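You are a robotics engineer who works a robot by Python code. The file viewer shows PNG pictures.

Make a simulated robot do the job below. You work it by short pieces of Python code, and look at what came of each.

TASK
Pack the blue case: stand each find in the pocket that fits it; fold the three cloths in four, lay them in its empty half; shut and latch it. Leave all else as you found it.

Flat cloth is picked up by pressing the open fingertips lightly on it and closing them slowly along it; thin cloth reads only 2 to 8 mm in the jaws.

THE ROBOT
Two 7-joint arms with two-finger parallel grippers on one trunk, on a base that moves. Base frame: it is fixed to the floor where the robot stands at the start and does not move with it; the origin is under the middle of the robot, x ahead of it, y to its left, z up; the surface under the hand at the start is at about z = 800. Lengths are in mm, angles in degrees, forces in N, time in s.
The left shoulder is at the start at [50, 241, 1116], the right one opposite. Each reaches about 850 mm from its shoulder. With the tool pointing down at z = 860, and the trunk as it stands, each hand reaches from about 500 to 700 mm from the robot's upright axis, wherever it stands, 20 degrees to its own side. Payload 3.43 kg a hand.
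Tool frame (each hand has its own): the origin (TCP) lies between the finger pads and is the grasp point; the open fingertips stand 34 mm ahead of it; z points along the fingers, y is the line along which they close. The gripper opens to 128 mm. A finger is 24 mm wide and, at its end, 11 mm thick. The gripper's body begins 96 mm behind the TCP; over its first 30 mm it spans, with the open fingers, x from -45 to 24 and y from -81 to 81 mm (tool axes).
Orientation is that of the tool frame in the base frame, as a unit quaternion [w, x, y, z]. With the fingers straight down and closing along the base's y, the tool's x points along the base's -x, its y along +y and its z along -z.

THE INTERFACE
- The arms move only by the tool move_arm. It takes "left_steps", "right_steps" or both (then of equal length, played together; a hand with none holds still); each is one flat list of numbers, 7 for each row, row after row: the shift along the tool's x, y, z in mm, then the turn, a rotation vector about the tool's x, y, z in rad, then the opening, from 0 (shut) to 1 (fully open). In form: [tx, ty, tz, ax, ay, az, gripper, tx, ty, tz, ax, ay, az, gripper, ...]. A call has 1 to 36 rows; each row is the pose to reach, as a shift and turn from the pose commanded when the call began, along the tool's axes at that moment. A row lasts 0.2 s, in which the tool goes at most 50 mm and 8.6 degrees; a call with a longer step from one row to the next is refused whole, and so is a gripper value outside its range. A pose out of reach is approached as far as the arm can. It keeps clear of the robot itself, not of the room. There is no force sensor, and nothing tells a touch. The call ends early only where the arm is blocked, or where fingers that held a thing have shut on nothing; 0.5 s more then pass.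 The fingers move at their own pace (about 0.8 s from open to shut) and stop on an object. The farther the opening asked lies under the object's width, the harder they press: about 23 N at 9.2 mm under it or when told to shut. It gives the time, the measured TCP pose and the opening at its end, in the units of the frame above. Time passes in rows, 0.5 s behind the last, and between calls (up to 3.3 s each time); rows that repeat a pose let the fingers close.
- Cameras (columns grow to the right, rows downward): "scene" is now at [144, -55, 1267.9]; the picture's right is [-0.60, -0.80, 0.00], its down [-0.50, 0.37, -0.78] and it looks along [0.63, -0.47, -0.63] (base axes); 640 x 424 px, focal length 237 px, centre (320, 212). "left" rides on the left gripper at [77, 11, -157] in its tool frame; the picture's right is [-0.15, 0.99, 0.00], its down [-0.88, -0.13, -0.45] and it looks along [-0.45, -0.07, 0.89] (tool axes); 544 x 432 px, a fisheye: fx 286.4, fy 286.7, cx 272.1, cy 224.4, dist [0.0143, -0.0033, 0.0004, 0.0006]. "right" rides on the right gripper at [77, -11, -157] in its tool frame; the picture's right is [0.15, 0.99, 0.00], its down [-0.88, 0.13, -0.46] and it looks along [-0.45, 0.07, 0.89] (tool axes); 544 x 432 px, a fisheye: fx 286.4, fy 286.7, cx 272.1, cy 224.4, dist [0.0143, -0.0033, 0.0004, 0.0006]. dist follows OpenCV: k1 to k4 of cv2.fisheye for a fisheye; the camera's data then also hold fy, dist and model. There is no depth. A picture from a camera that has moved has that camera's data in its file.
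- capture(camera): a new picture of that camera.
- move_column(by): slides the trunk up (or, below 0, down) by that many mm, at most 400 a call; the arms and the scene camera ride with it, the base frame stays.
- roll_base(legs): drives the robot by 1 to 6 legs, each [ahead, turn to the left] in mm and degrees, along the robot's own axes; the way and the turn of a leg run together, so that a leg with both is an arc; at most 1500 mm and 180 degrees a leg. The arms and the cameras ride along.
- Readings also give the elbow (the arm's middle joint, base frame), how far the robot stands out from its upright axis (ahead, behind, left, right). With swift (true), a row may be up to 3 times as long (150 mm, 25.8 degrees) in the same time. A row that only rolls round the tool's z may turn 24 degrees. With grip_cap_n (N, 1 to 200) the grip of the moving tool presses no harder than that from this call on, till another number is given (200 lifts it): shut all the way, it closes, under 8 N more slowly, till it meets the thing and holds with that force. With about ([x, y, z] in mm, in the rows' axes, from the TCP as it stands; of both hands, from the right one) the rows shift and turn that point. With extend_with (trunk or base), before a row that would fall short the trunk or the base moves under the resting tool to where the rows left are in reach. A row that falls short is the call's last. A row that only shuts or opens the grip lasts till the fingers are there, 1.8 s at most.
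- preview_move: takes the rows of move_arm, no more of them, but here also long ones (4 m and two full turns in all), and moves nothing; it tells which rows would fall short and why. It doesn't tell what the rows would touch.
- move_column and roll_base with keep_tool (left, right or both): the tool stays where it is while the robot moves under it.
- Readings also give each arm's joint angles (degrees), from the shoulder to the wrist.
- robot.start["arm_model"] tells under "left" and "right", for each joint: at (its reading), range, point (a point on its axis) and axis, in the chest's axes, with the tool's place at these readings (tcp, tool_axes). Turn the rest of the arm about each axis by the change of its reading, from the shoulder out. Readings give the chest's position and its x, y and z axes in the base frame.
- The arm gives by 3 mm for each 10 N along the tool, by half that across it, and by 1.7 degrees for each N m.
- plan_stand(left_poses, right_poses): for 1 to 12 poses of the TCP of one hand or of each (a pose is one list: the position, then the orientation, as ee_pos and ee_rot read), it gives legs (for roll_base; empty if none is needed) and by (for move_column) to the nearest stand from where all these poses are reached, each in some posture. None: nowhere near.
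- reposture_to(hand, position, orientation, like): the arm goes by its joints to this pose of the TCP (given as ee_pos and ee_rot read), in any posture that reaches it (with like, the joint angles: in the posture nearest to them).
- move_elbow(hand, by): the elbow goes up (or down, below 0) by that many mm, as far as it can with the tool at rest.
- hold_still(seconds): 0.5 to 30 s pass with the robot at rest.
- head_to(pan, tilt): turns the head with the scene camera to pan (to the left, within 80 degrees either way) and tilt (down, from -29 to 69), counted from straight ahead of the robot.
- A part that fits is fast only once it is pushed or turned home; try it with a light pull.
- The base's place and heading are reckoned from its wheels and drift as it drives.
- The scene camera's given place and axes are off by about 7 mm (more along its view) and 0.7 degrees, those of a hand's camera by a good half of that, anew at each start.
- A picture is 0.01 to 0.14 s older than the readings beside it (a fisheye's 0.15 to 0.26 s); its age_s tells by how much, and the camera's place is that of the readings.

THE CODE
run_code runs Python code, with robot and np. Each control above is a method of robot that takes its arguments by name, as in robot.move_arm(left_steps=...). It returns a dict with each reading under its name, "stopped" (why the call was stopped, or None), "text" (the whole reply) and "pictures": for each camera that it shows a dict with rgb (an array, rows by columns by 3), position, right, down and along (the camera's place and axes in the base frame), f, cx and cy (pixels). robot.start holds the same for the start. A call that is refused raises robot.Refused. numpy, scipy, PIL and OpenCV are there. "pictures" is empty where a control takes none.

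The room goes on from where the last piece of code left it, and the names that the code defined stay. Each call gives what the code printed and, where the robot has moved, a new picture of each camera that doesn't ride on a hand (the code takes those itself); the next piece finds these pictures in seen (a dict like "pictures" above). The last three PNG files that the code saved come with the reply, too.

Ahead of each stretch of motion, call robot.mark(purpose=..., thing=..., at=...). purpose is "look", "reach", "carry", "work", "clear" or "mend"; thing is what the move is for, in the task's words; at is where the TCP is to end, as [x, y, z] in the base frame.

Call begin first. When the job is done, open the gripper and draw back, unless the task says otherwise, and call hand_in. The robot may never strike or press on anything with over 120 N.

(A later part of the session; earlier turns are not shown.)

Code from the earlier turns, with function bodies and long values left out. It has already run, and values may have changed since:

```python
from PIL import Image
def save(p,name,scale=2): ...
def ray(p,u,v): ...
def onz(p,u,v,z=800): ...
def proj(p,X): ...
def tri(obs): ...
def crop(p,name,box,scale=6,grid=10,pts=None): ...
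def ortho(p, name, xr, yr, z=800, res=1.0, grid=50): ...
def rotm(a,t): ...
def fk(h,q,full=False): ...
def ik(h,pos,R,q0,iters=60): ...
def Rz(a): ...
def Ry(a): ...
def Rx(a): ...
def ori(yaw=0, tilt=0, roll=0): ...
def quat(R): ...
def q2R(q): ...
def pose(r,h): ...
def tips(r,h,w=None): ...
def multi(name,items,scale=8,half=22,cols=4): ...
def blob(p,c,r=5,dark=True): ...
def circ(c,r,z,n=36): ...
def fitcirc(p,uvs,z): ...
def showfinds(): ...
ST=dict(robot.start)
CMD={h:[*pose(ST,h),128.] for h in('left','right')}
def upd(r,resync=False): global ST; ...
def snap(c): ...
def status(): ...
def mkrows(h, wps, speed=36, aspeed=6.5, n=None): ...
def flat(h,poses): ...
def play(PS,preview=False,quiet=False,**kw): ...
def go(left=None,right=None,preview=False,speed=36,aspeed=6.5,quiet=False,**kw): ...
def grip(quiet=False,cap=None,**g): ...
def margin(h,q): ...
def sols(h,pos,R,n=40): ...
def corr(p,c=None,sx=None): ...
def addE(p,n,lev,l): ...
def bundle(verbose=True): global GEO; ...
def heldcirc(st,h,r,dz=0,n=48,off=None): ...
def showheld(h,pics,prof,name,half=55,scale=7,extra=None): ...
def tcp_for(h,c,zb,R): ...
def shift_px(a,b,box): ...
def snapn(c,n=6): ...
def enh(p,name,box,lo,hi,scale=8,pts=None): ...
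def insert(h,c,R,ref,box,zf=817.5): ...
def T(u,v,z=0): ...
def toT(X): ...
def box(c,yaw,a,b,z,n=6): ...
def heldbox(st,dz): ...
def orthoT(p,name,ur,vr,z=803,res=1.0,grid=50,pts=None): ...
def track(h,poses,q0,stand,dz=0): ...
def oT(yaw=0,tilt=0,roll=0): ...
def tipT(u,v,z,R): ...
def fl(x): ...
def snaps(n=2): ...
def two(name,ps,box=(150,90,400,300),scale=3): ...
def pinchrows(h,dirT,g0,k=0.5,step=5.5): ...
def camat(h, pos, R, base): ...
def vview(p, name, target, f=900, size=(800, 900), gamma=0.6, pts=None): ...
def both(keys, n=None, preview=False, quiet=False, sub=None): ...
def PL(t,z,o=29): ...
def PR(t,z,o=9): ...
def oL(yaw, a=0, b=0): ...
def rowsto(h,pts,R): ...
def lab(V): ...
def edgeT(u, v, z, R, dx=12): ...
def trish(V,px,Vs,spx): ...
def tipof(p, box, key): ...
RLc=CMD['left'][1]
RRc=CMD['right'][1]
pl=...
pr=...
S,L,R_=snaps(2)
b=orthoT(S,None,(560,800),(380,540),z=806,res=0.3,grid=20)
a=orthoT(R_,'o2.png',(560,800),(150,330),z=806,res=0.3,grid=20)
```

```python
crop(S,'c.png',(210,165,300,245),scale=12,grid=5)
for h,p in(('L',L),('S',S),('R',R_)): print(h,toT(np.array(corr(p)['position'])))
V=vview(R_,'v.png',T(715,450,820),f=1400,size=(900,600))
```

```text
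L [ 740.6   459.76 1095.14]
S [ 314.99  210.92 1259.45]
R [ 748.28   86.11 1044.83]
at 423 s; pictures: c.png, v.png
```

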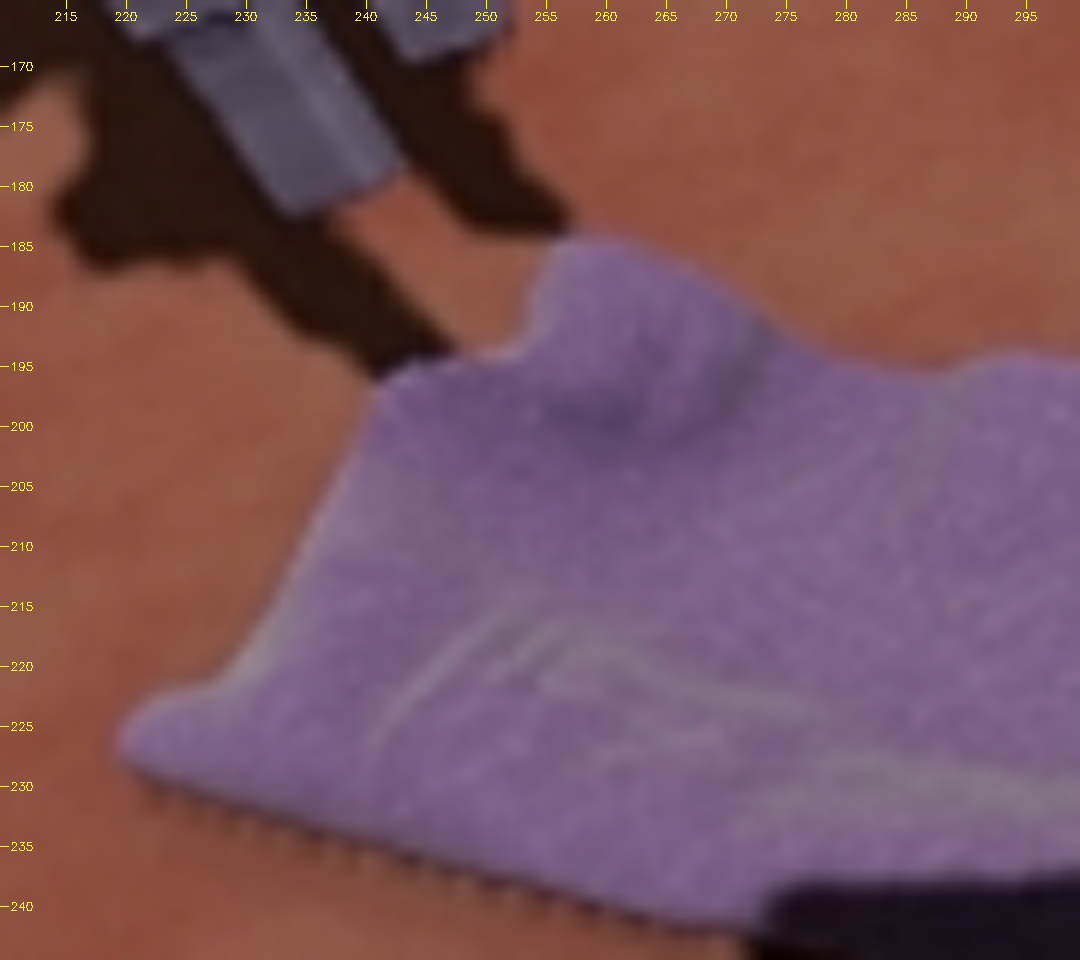

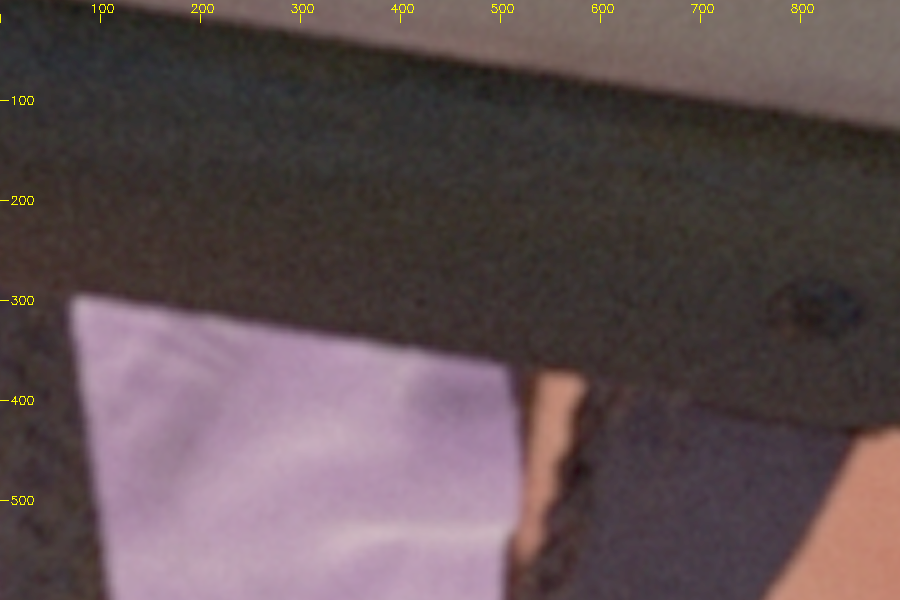

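```python
def tt(*a):
    r=tri(list(a))
    try:
        X,e=r
        print(toT(X).round(1),e)
    except Exception: print(toT(r).round(1))
tt((S,256,184.5),(L,257,181))
tt((S,253,193.5),(L,283,184))
tt((S,242,195.5),(L,293,211))
tt((S,219.5,226),(L,377,218))
tt((S,229,221),(L,354,214))
tt((S,278,194),(L,240,138))
```

```text
[730.  438.3 830.4] [1.8, 1.8]
[706.7 442.6 820. ] [3.6, 3.6]
[700.5 470.1 815.5] [3.1, 3.1]
[608.8 493.4 804.2] [2.3, 2.3]
[632.1 484.3 794.8] [3.9, 3.9]
[739.1 387.7 793.7] [1.7, 1.7]
at 423 s; pictures: none, as the robot has not moved
```

```python
Rp=oT(0,0,-0.8)
RW=oT(15)
keys=[((700,452,888),oL(50,-4,-12),56,(680,170,935),oL(70,-5,10),56),
      ((672,445,865),oL(10,0,-2),66,(610,70,950),oL(35,-2,3),66),
      ((668,444,848),Rp,66,(560,-10,945),RW,72)]
r=both(keys,preview=True)
```

```text
gap [254, 256, 261, 267, 274, 281, 288, 298, 310, 324, 340, 357, 376, 396, 420, 447, 476]
17 rows; every row is in reach
at 423 s; pictures: scene
```

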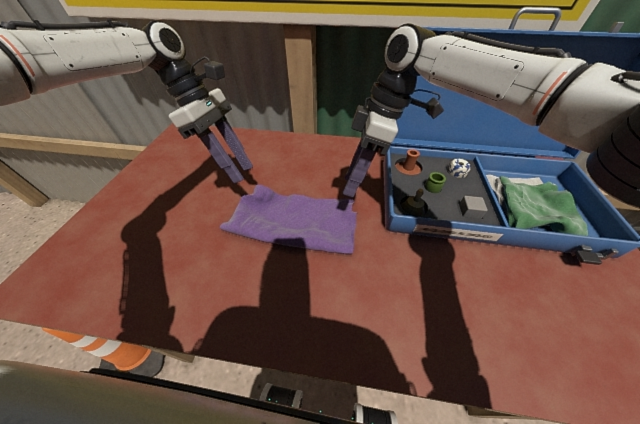

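```python
robot.mark(purpose='reach',thing='purple cloth',at=fl(tipT(668,444,799,Rp)))
r=both(keys)
S,L,R_=snaps(2)
a=orthoT(L,None,(560,800),(380,540),z=804,res=0.3,grid=20)
b=orthoT(S,None,(560,800),(380,540),z=804,res=0.3,grid=20)
Image.fromarray(np.hstack([a,b])).save('o.png')
save(L,'l.png')
```

```text
left [732.9 327.9 881.6] err [ 0.7  -0.23 -0.4 ] ang 0.1 w 65.2 q [109.9, 45.0, -117.7, 93.5, 104.2, -75.7, 44.7] elb [548.0, 558.0, 1185.0]
right [ 550.5 -102.7  978.9] err [-0.17 -0.41 -0.1 ] ang 0.3 w 72.4 q [123.2, 47.3, -110.8, 114.0, 111.9, -85.1, 45.2] elb [346.0, -324.0, 1231.0]
t 426.4 base [194.9, 172.5, -11.0] chest [196.3, 170.3, 1114.9] stopped None
at 426 s; pictures: scene, o.png, l.png
```

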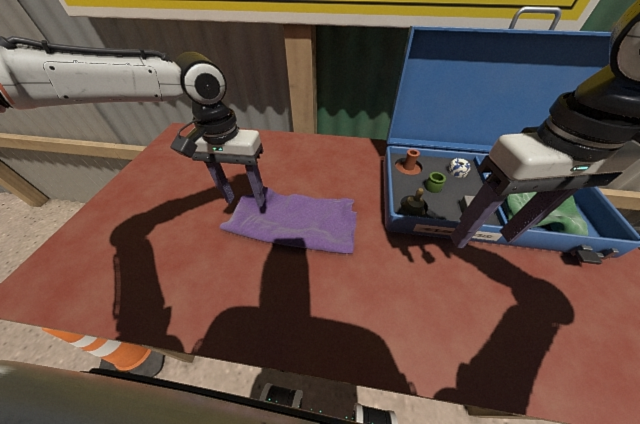

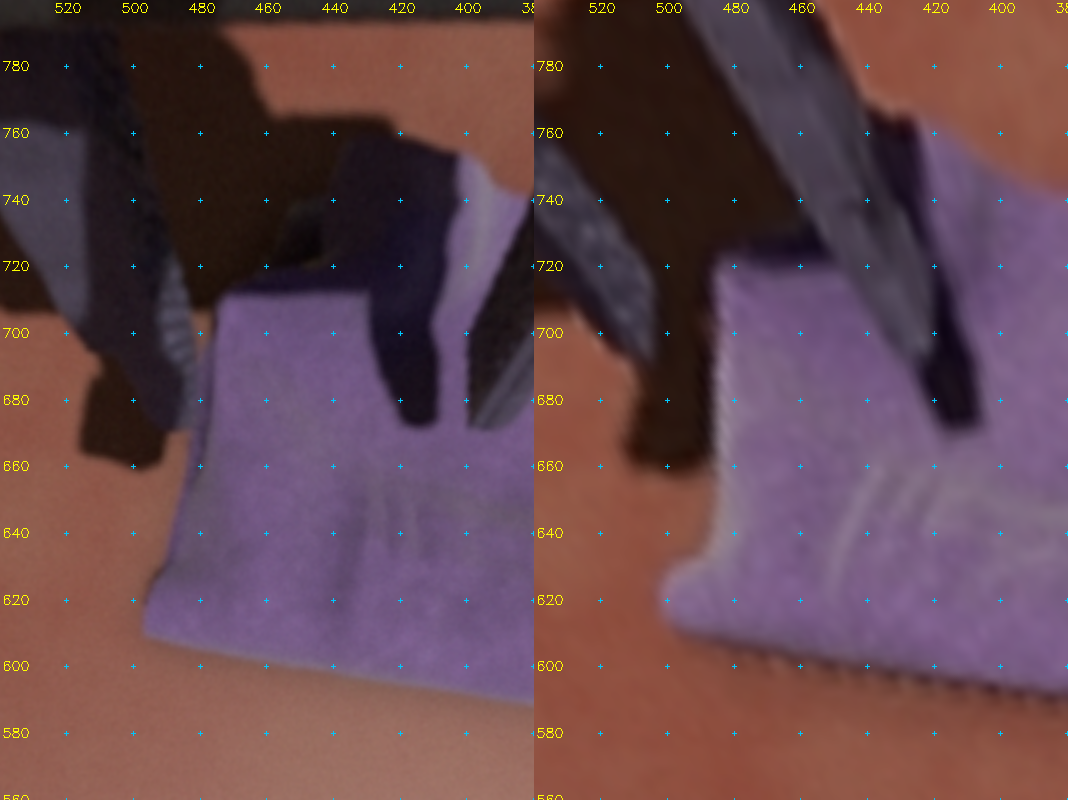

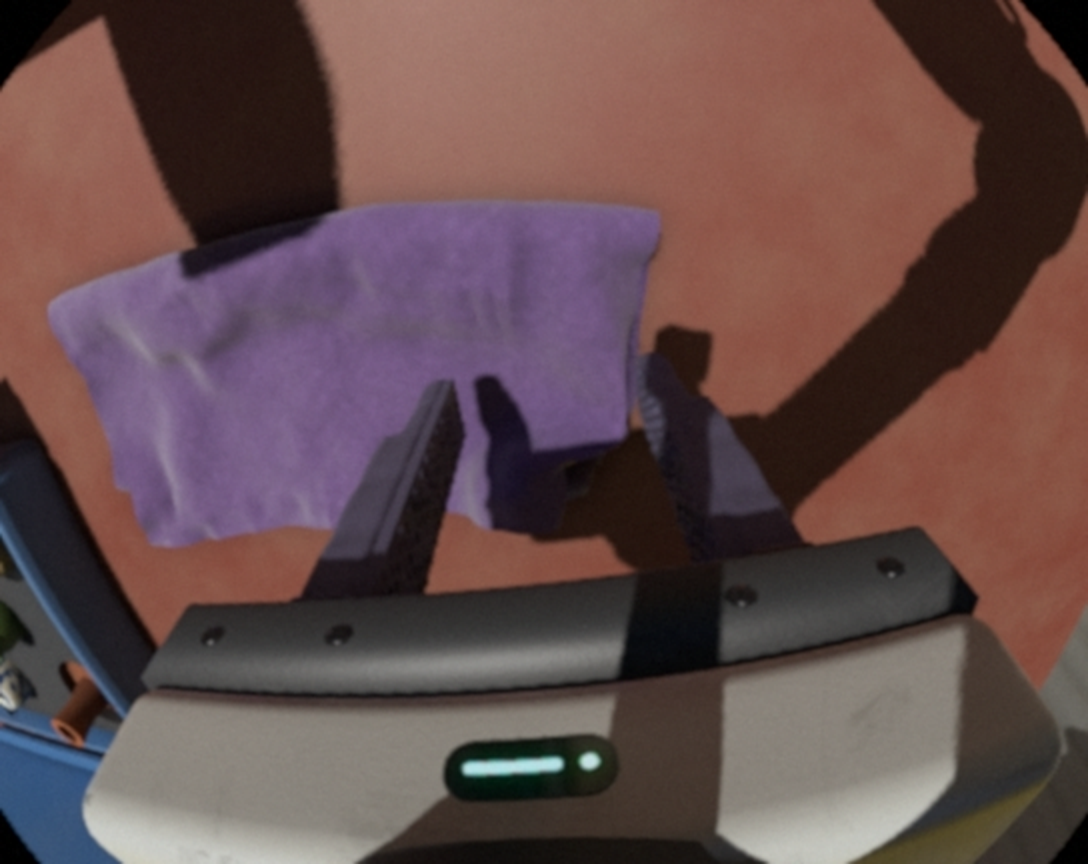

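```python
Rp=oT(-2,0,-0.8)
play({'left':rowsto('left',[(668,449,828,66),(668,451.5,812,66),(668,451.5,803,66),(668,451.5,798.5,66)],Rp)})
robot.mark(purpose='work',thing='purple cloth',at=fl(tipT(668,420,798.5,Rp)))
r=play({'left':pinchrows('left',(0,-1,0),66,step=7)})
print(toT(pose(ST,'left')[0]))
S,L,R_=snaps(2)
two('h.png',[L,S],box=(150,90,400,300),scale=3)
```

```text
left [733.9 335.3 835.6] err [ 0.45 -0.22  3.1 ] ang 0.3 w 65.2 q [105.1, 44.9, -120.0, 92.7, 100.9, -70.4, 42.7] elb [553.0, 557.0, 1167.0]
right [ 550.3 -102.4  979.1] err [-0.37 -0.11  0.1 ] ang 0.3 w 72.4 q [123.0, 47.1, -110.9, 113.9, 111.8, -85.1, 45.1] elb [347.0, -323.0, 1233.0]
t 427.4 base [194.9, 172.6, -11.0] chest [195.6, 170.1, 1116.3] stopped None
left [730.  305.4 835.5] err [1.66 0.45 3.  ] ang 0.3 w 8.0 q [104.2, 41.2, -118.6, 92.5, 100.9, -70.3, 46.5] elb [564.0, 539.0, 1167.0]
right [ 550.5 -102.3  979.1] err [-0.17 -0.01  0.1 ] ang 0.3 w 72.4 q [123.0, 47.1, -110.9, 113.9, 111.8, -85.1, 45.1] elb [347.0, -323.0, 1233.0]
t 429.9 base [194.9, 172.6, -11.0] chest [195.8, 170.3, 1116.2] stopped None
[669.58 421.7  835.5 ]
at 430 s; pictures: scene, h.png
```

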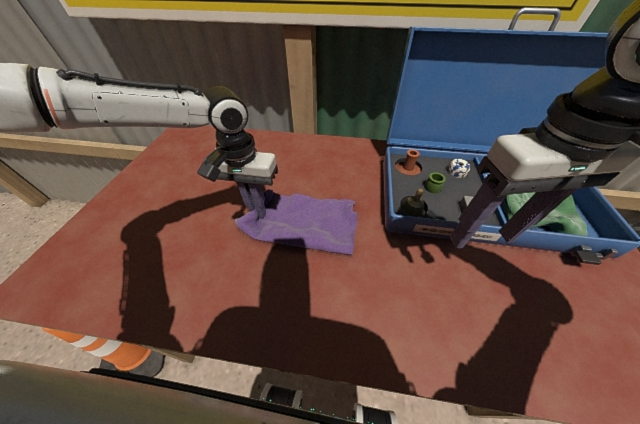

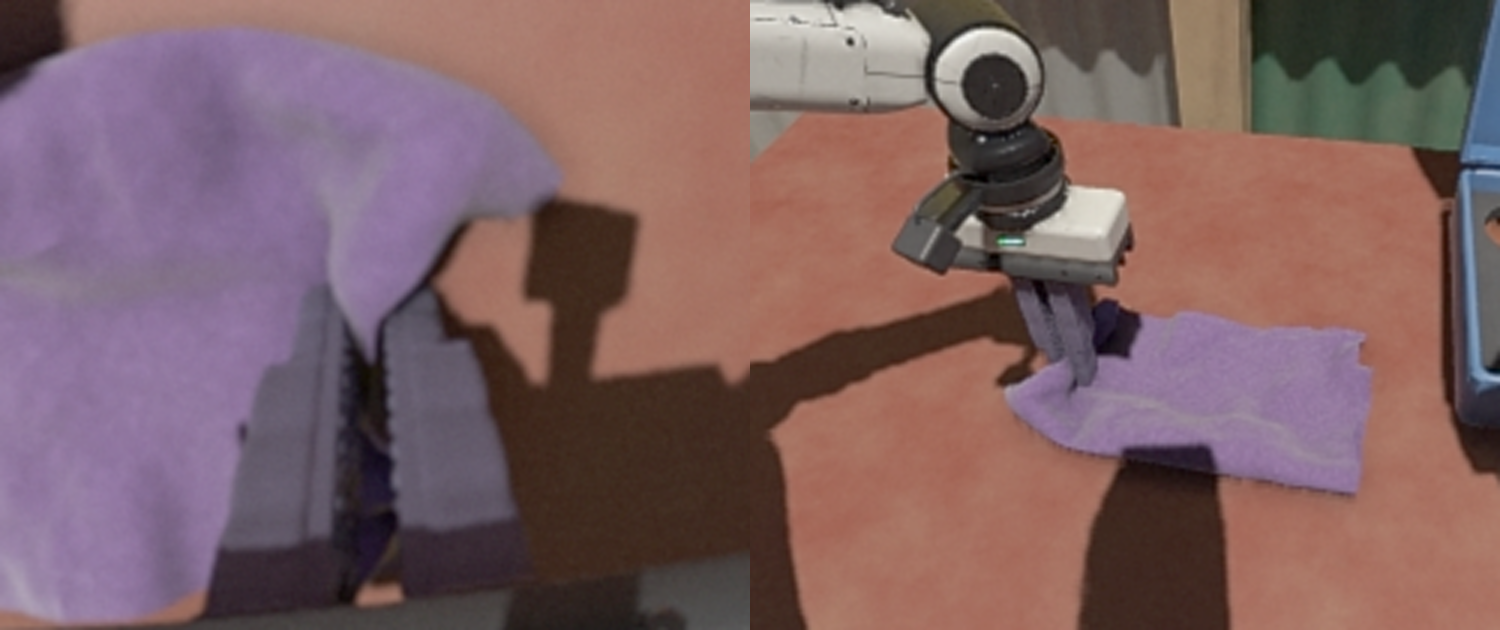

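```python
def gam(p,g=0.55):
    q=dict(p);q['rgb']=(255*(p['rgb']/255.)**g).astype(np.uint8);return q
L=snapn('left',6)
crop(gam(L),'c.png',(200,150,350,310),scale=6)
V=vview(R_,'v.png',T(668,420,820),f=2200,size=(900,600))
r=robot.hold_still.__doc__
print(ST['left_width'])
```

```text
8.0
at 430 s; pictures: c.png, v.png
```

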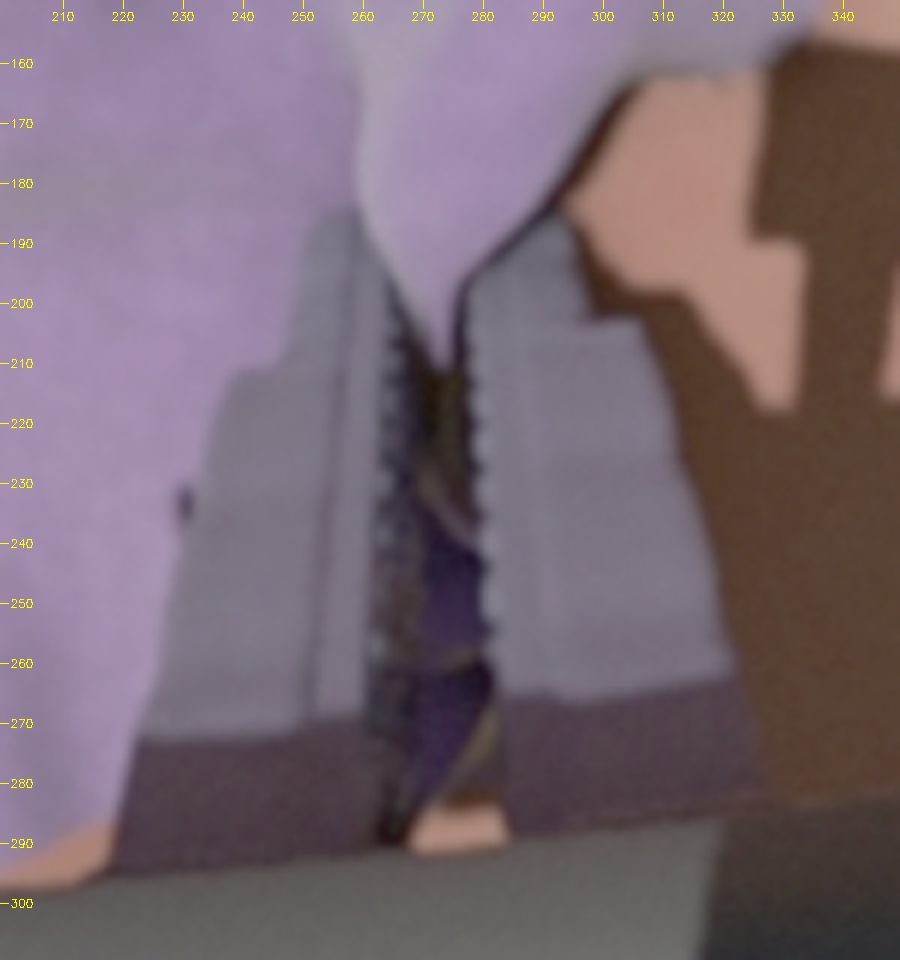

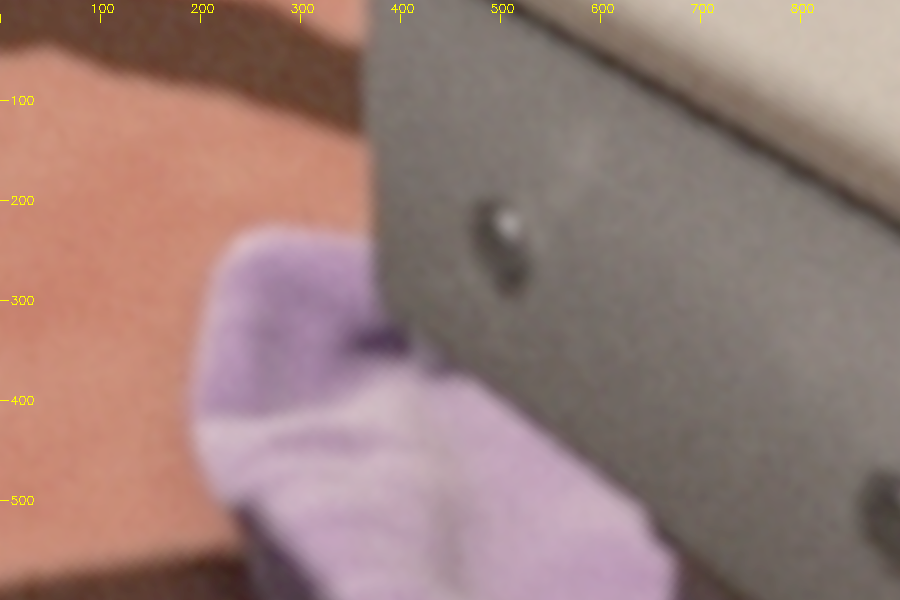

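```python
p0,R0c,_=CMD['left'];t0=toT(p0+34*R0c[:,2]);print(t0)
u0,v0=t0[0],t0[1]
r=play({'left':rowsto('left',[(u0,v0+4,799.3,15),(u0,v0+4,799.3,15),(u0,v0+1,799.3,7),(u0,v0-1.5,799.3,0),(u0,v0-1.5,799.3,0),(u0,v0-1.5,799.3,0)],Rp)})
L=snapn('left',4)
crop(gam(L),'c.png',(200,150,350,310),scale=6)
```

```text
[668.  420.5 798.5]
left [729.3 302.8 835.5] err [ 1.21 -0.67  2.2 ] ang 0.4 w 2.8 q [105.1, 40.7, -119.8, 93.0, 101.4, -69.3, 46.8] elb [564.0, 537.0, 1170.0]
right [ 550.4 -102.5  979.1] err [-0.27 -0.21  0.1 ] ang 0.3 w 72.4 q [123.0, 47.1, -110.9, 113.9, 111.9, -85.2, 45.0] elb [346.0, -323.0, 1232.0]
t 431.4 base [194.9, 172.5, -11.0] chest [196.0, 170.2, 1115.6] stopped None
at 431 s; pictures: scene, c.png
```

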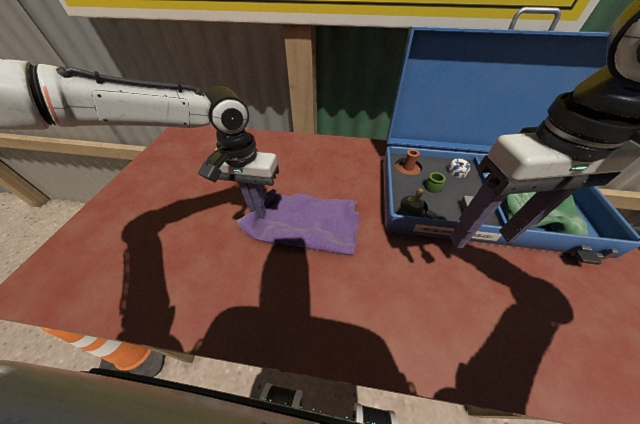

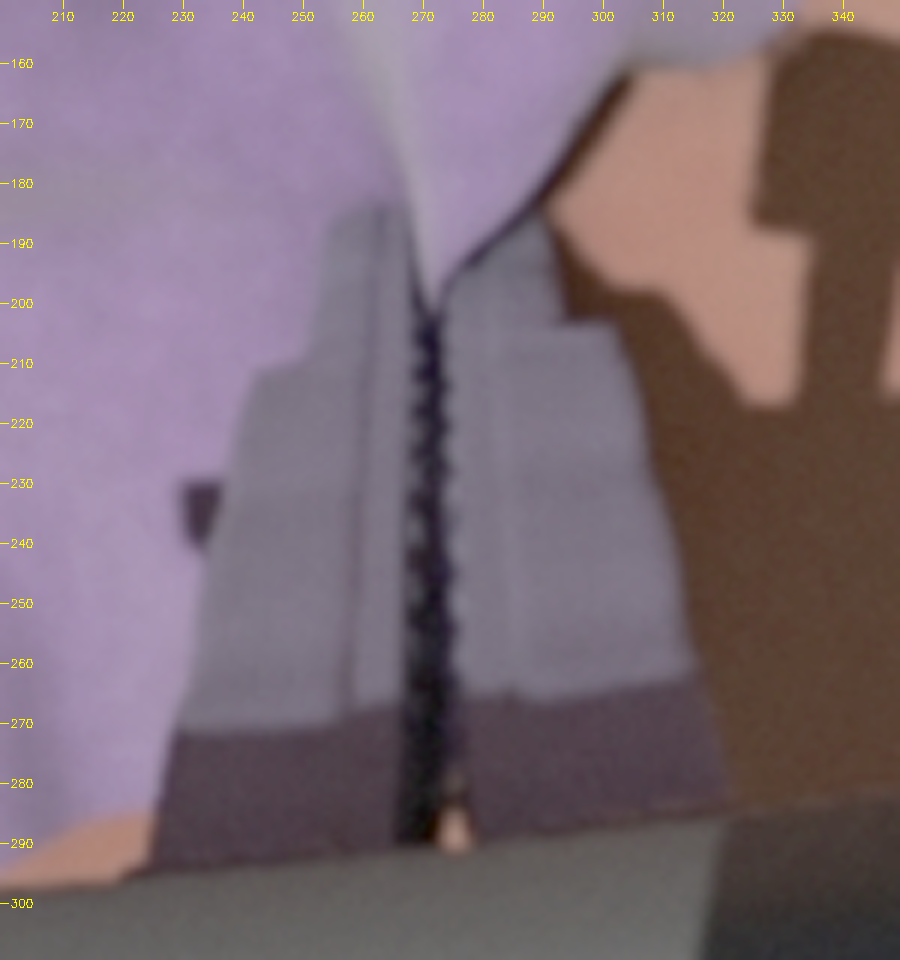

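```python
robot.mark(purpose='work',thing='purple cloth',at=fl(tipT(664,408,882,Rp)))
r=play({'left':rowsto('left',[(668,418,808,0),(667,416,828,0),(666,412,856,0),(664,408,882,0)],Rp)})
S,L,R_=snaps(3)
V=vview(R_,'v.png',T(668,410,840),f=1700,size=(900,700))
crop(gam(S,0.7),'c.png',(200,130,380,270),scale=6)
save(gam(L,0.7),'l.png')
```

```text
left [722.7 294.1 915.6] err [ 0.37  0.82 -0.4 ] ang 0.2 w 2.8 q [113.5, 40.9, -116.5, 94.3, 107.5, -78.0, 47.2] elb [553.0, 539.0, 1205.0]
right [ 550.6 -102.4  979. ] err [-0.07 -0.11  0.  ] ang 0.3 w 72.4 q [123.1, 47.1, -110.8, 113.9, 111.9, -85.2, 45.0] elb [346.0, -323.0, 1232.0]
t 433.4 base [194.9, 172.5, -11.0] chest [196.3, 170.3, 1115.3] stopped None
at 433 s; pictures: scene, v.png, c.png, l.png
```

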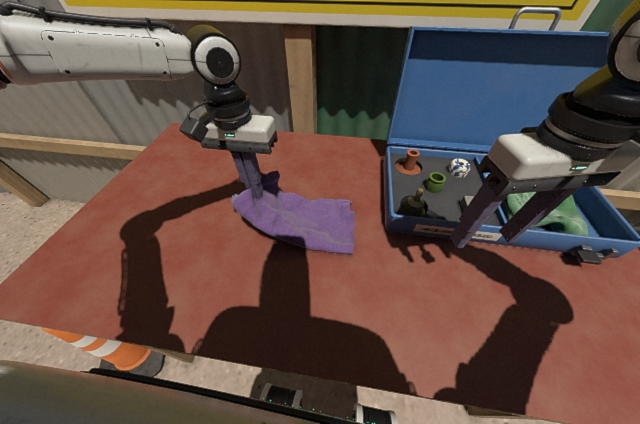

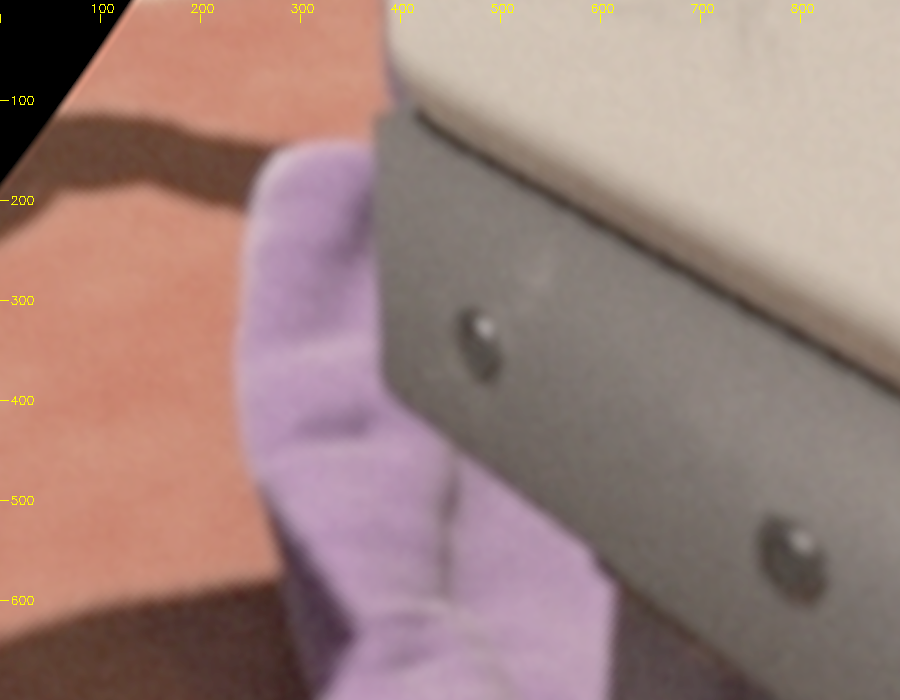

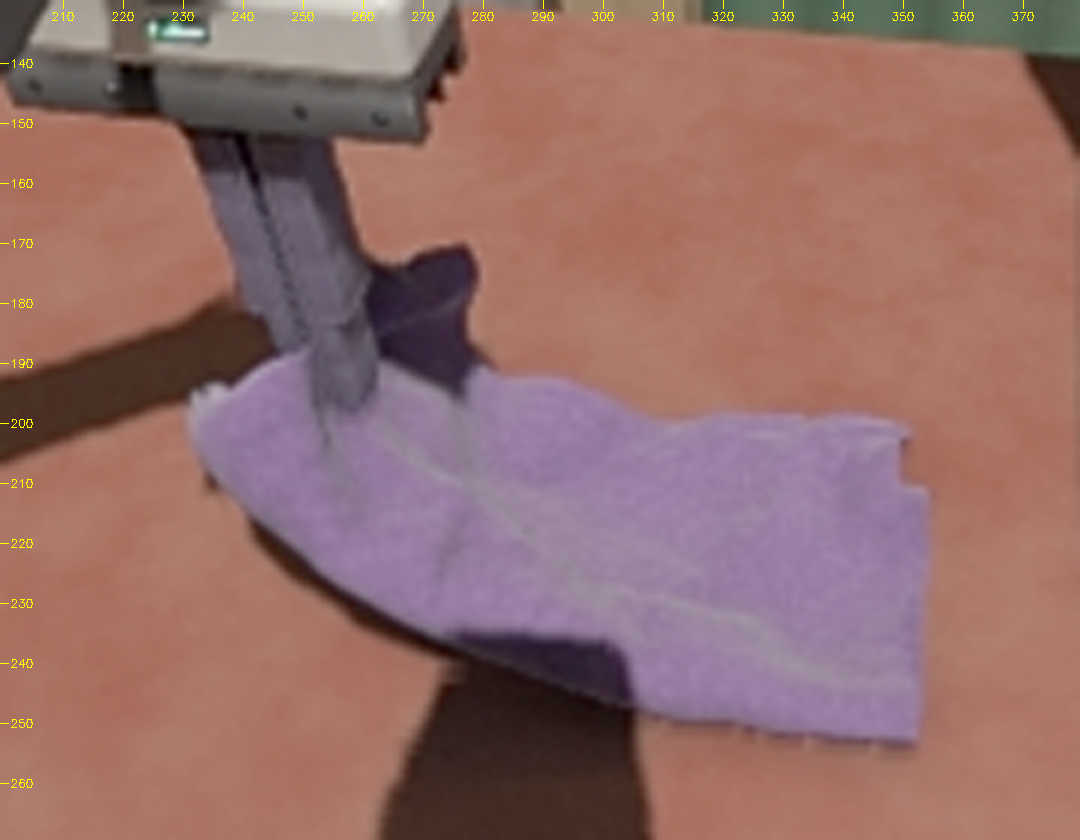

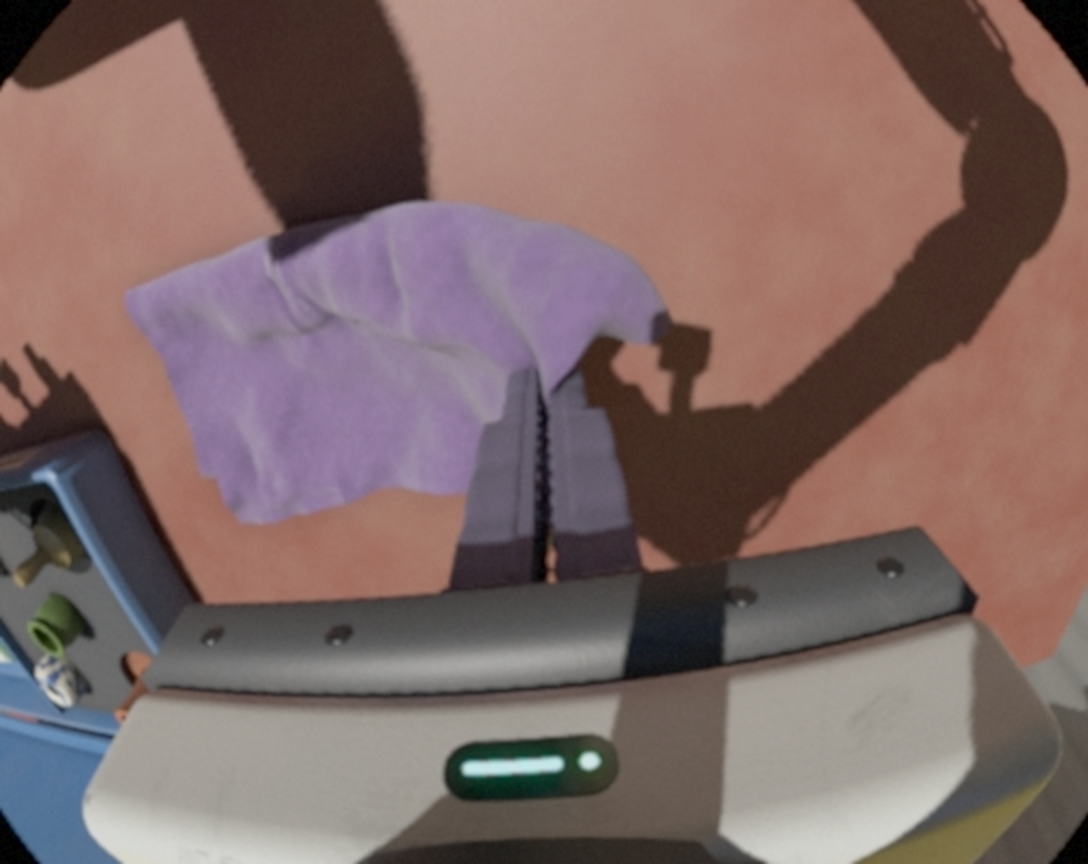

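```python
Rq=oT(0,0,0)
robot.mark(purpose='work',thing='purple cloth',at=fl(tipT(612,418,1058,Rq)))
r=go(left=[(tipT(655,408,925,Rp),Rp,0),(tipT(638,412,975,Rq),Rq,0)],speed=25)
S,L,R_=snaps(3)
crop(gam(S,0.7),'c.png',(170,100,380,290),scale=5)
save(gam(L,0.7),'l.png')
```

```text
left [ 697.8  301.6 1008.2] err [ 0.55  0.55 -0.8 ] ang 0.2 w 2.8 q [123.6, 42.7, -112.8, 96.3, 114.1, -88.8, 49.9] elb [530.0, 551.0, 1242.0]
right [ 550.7 -102.1  979.2] err [0.03 0.19 0.2 ] ang 0.3 w 72.4 q [124.1, 46.8, -112.1, 113.9, 112.4, -84.4, 44.7] elb [346.0, -322.0, 1236.0]
t 434.7 base [194.9, 172.6, -11.0] chest [196.3, 170.4, 1115.7] stopped None
at 435 s; pictures: scene, c.png, l.png
```

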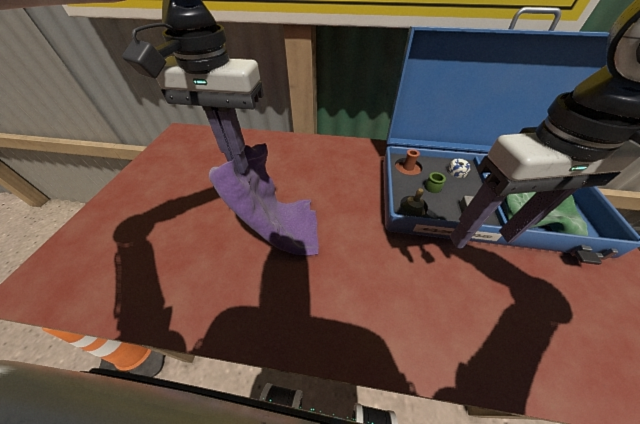

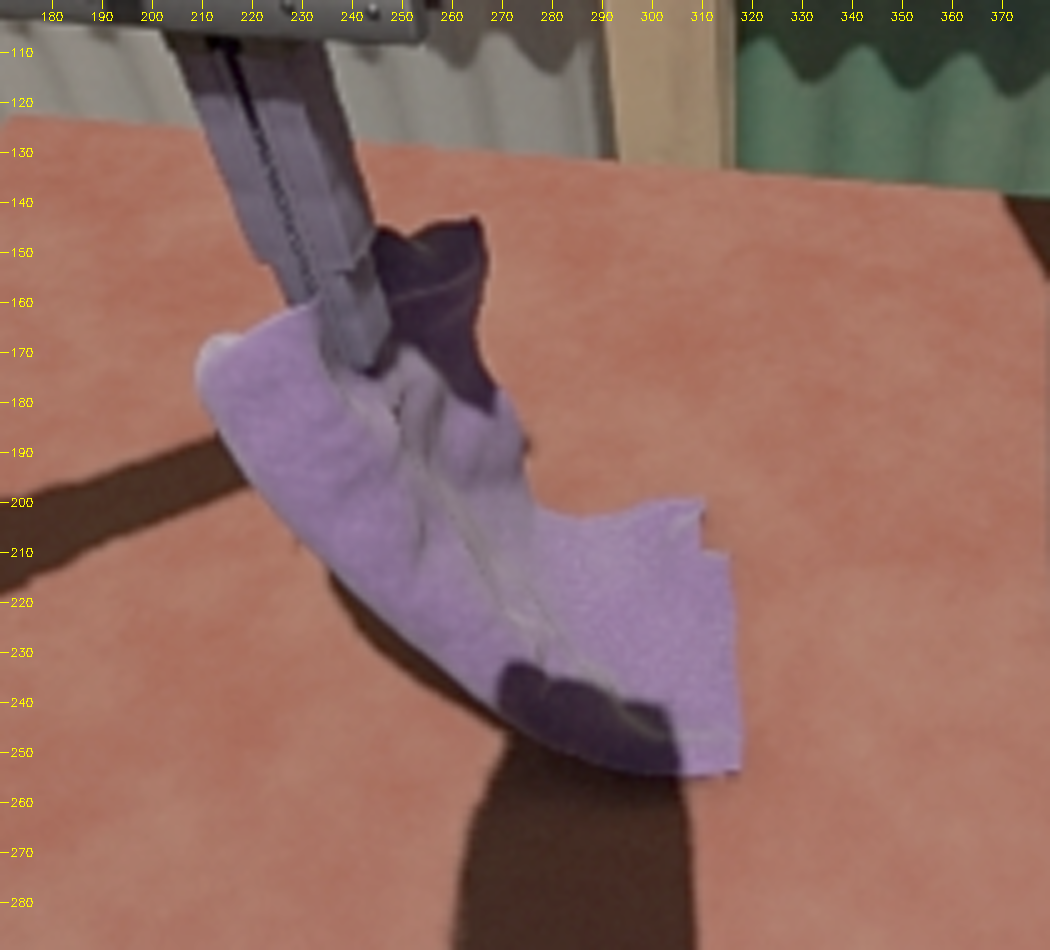

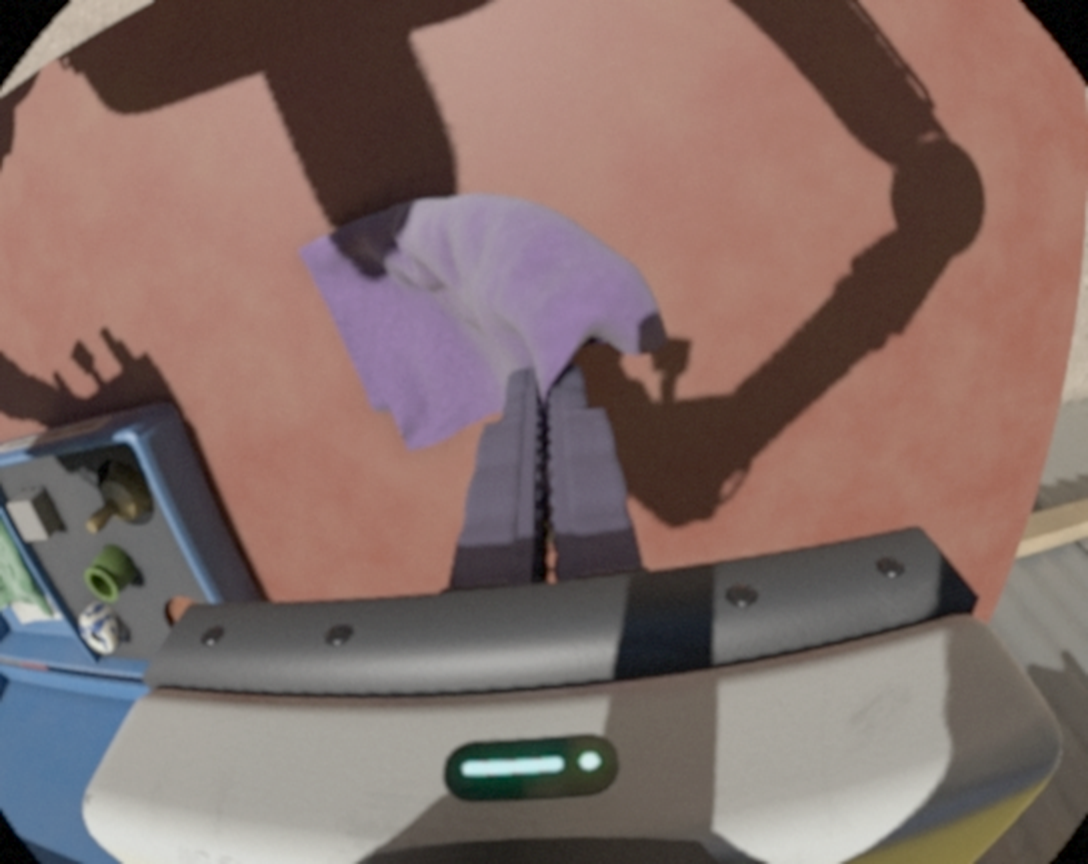

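```python
r=go(left=[(tipT(622,416,1025,Rq),Rq,0),(tipT(612,418,1064,Rq),Rq,0)],speed=22)
S,L,R_=snaps(3)
crop(gam(S,0.7),'c.png',(160,80,380,300),scale=4)
V=vview(R_,'v.png',T(612,410,920),f=1100,size=(800,900))
save(gam(L,0.7),'l.png')
```

```text
left [ 673.4  311.9 1096.9] err [ 0.8   0.64 -1.1 ] ang 0.2 w 2.8 q [132.5, 42.8, -108.7, 93.3, 120.9, -99.7, 49.5] elb [508.0, 556.0, 1272.0]
right [ 550.7 -102.4  979. ] err [ 0.03 -0.11  0.  ] ang 0.3 w 72.4 q [124.1, 46.9, -112.0, 113.8, 112.5, -84.6, 44.7] elb [345.0, -322.0, 1235.0]
t 436.4 base [194.9, 172.6, -11.0] chest [196.4, 170.3, 1114.7] stopped None
at 437 s; pictures: scene, c.png, v.png, l.png
```

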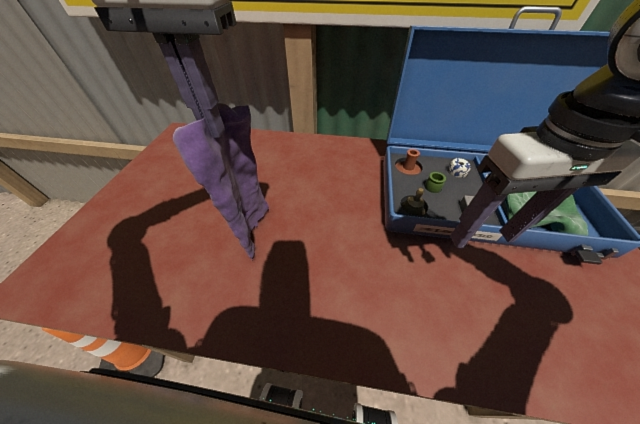

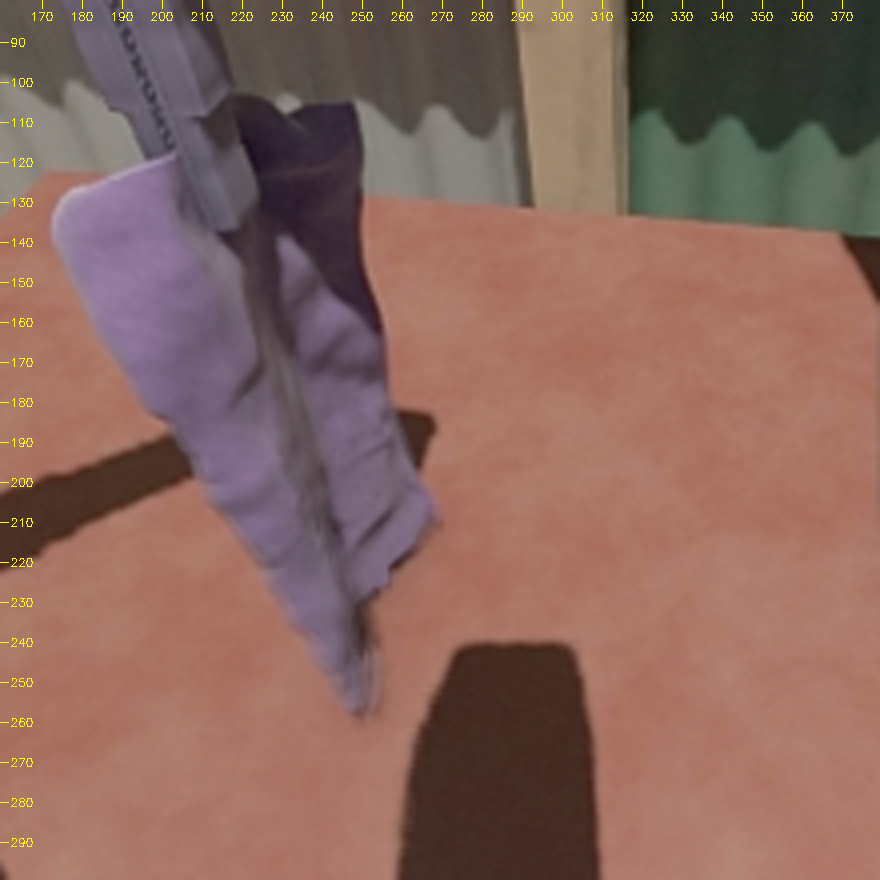

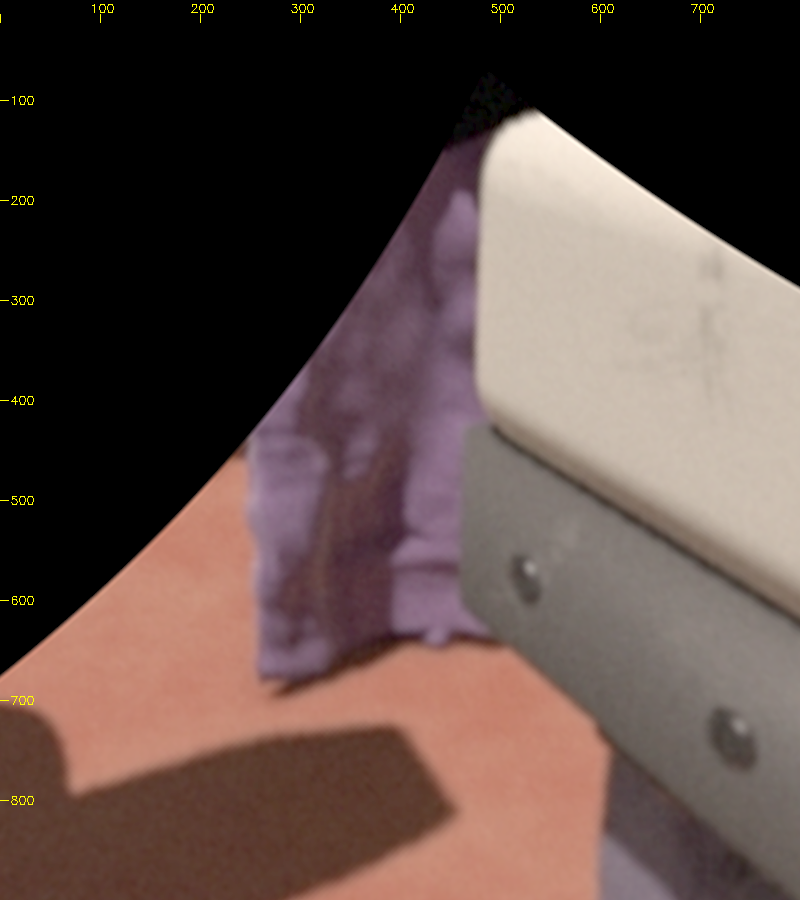

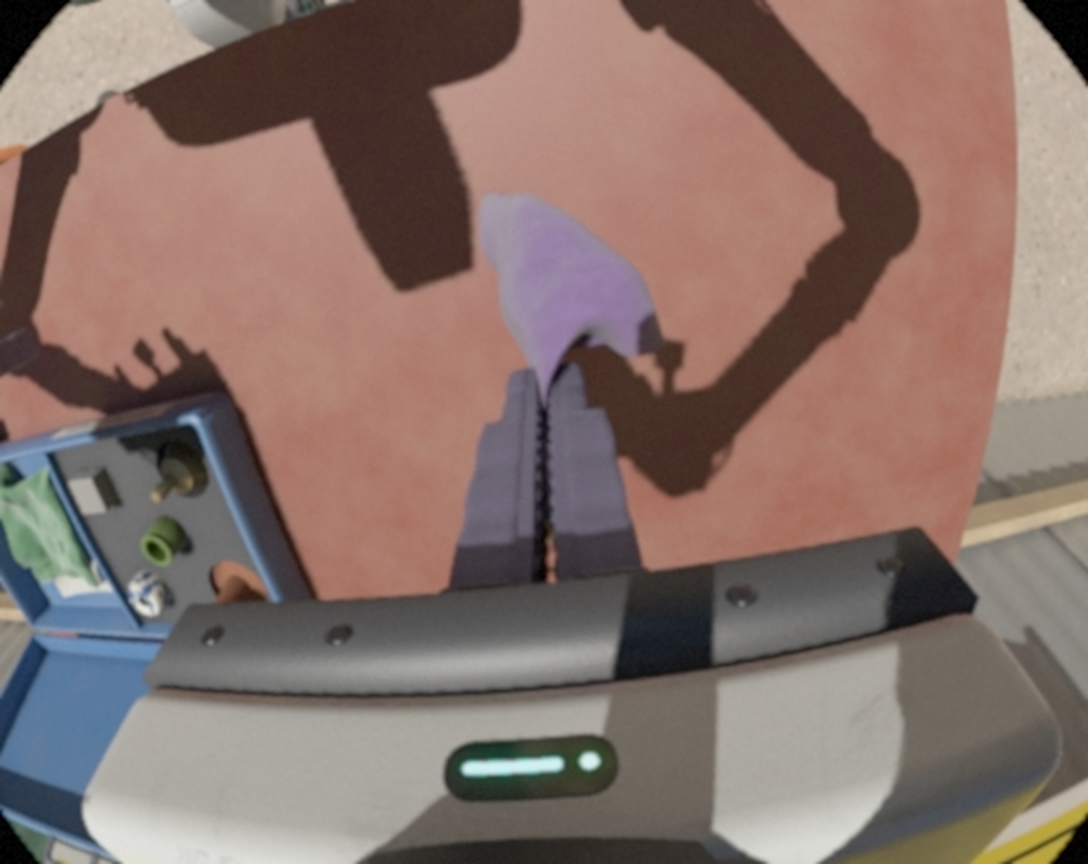

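```python
try:
    tt((S,249,258),(V,262,678))
    tt((S,256.5,225),(V,440,645))
    tt((S,250,229),(V,392,636))
except Exception as e: print(e)
for z in (802,810,818): print(z,toT(onz(S,268,208,z)) if True else 0, toT(onz(S,249,258,z)))
crop(gam(S,0.7),'c.png',(225,180,285,270),scale=10,grid=5)
```

```text
[536.6 391.5 815.1] [3.5, 3.5]
[629.2 407.7 805.4] [4.8, 4.8]
[607.5 414.1 812.9] [2.0, 2.0]
802 [681.01 395.16 802.  ] [539.33 395.12 802.  ]
810 [674.49 391.85 810.  ] [535.35 391.81 810.  ]
818 [667.98 388.55 818.  ] [531.37 388.51 818.  ]
at 437 s; pictures: c.png
```

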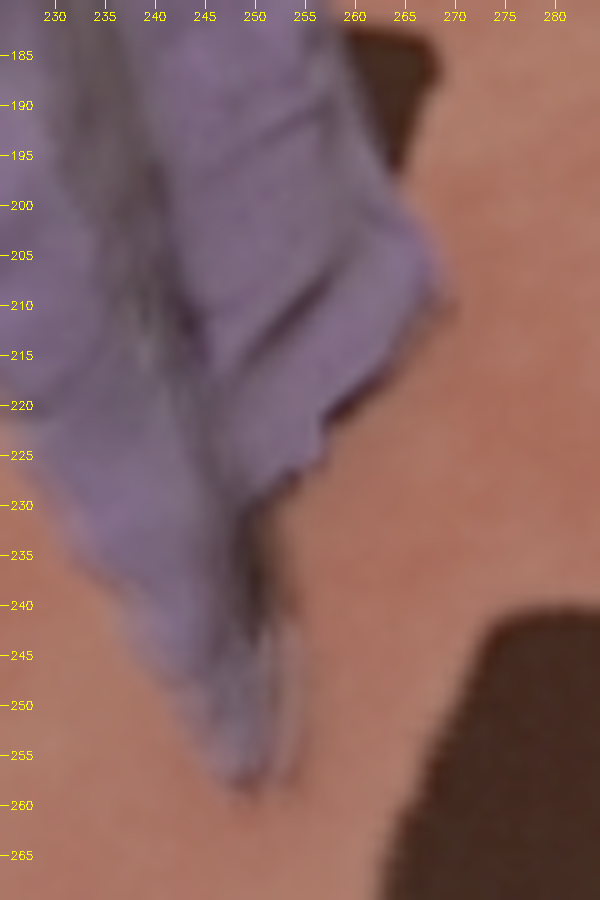

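```python
robot.mark(purpose='work',thing='purple cloth',at=fl(tipT(612,178,930,Rq)))
W=[(408,1058),(378,1038),(335,1005),(294,964),(258,928),(218,927),(178,930)]
r=go(left=[(tipT(612,v,z,Rq),Rq,0) for v,z in W],speed=22)
S,L,R_=snaps(3)
a=orthoT(L,None,(480,740),(120,440),z=804,res=0.5,grid=20)
b=orthoT(S,None,(480,740),(120,440),z=804,res=0.5,grid=20)
Image.fromarray(np.hstack([a,b])).save('o.png')
save(gam(L,0.7),'l.png')
```

```text
left [633.1  75.3 962.8] err [ 0.11  0.75 -1.2 ] ang 0.2 w 2.8 q [116.1, 7.7, -108.4, 85.1, 117.5, -79.0, 71.9] elb [572.0, 366.0, 1247.0]
right [ 550.6 -102.3  978.8] err [-0.07 -0.01 -0.2 ] ang 0.3 w 72.4 q [124.0, 46.9, -112.1, 113.9, 112.3, -84.4, 44.8] elb [346.0, -322.0, 1236.0]
t 440.7 base [194.9, 172.6, -11.0] chest [196.3, 170.4, 1116.2] stopped None
at 441 s; pictures: scene, o.png, l.png
```

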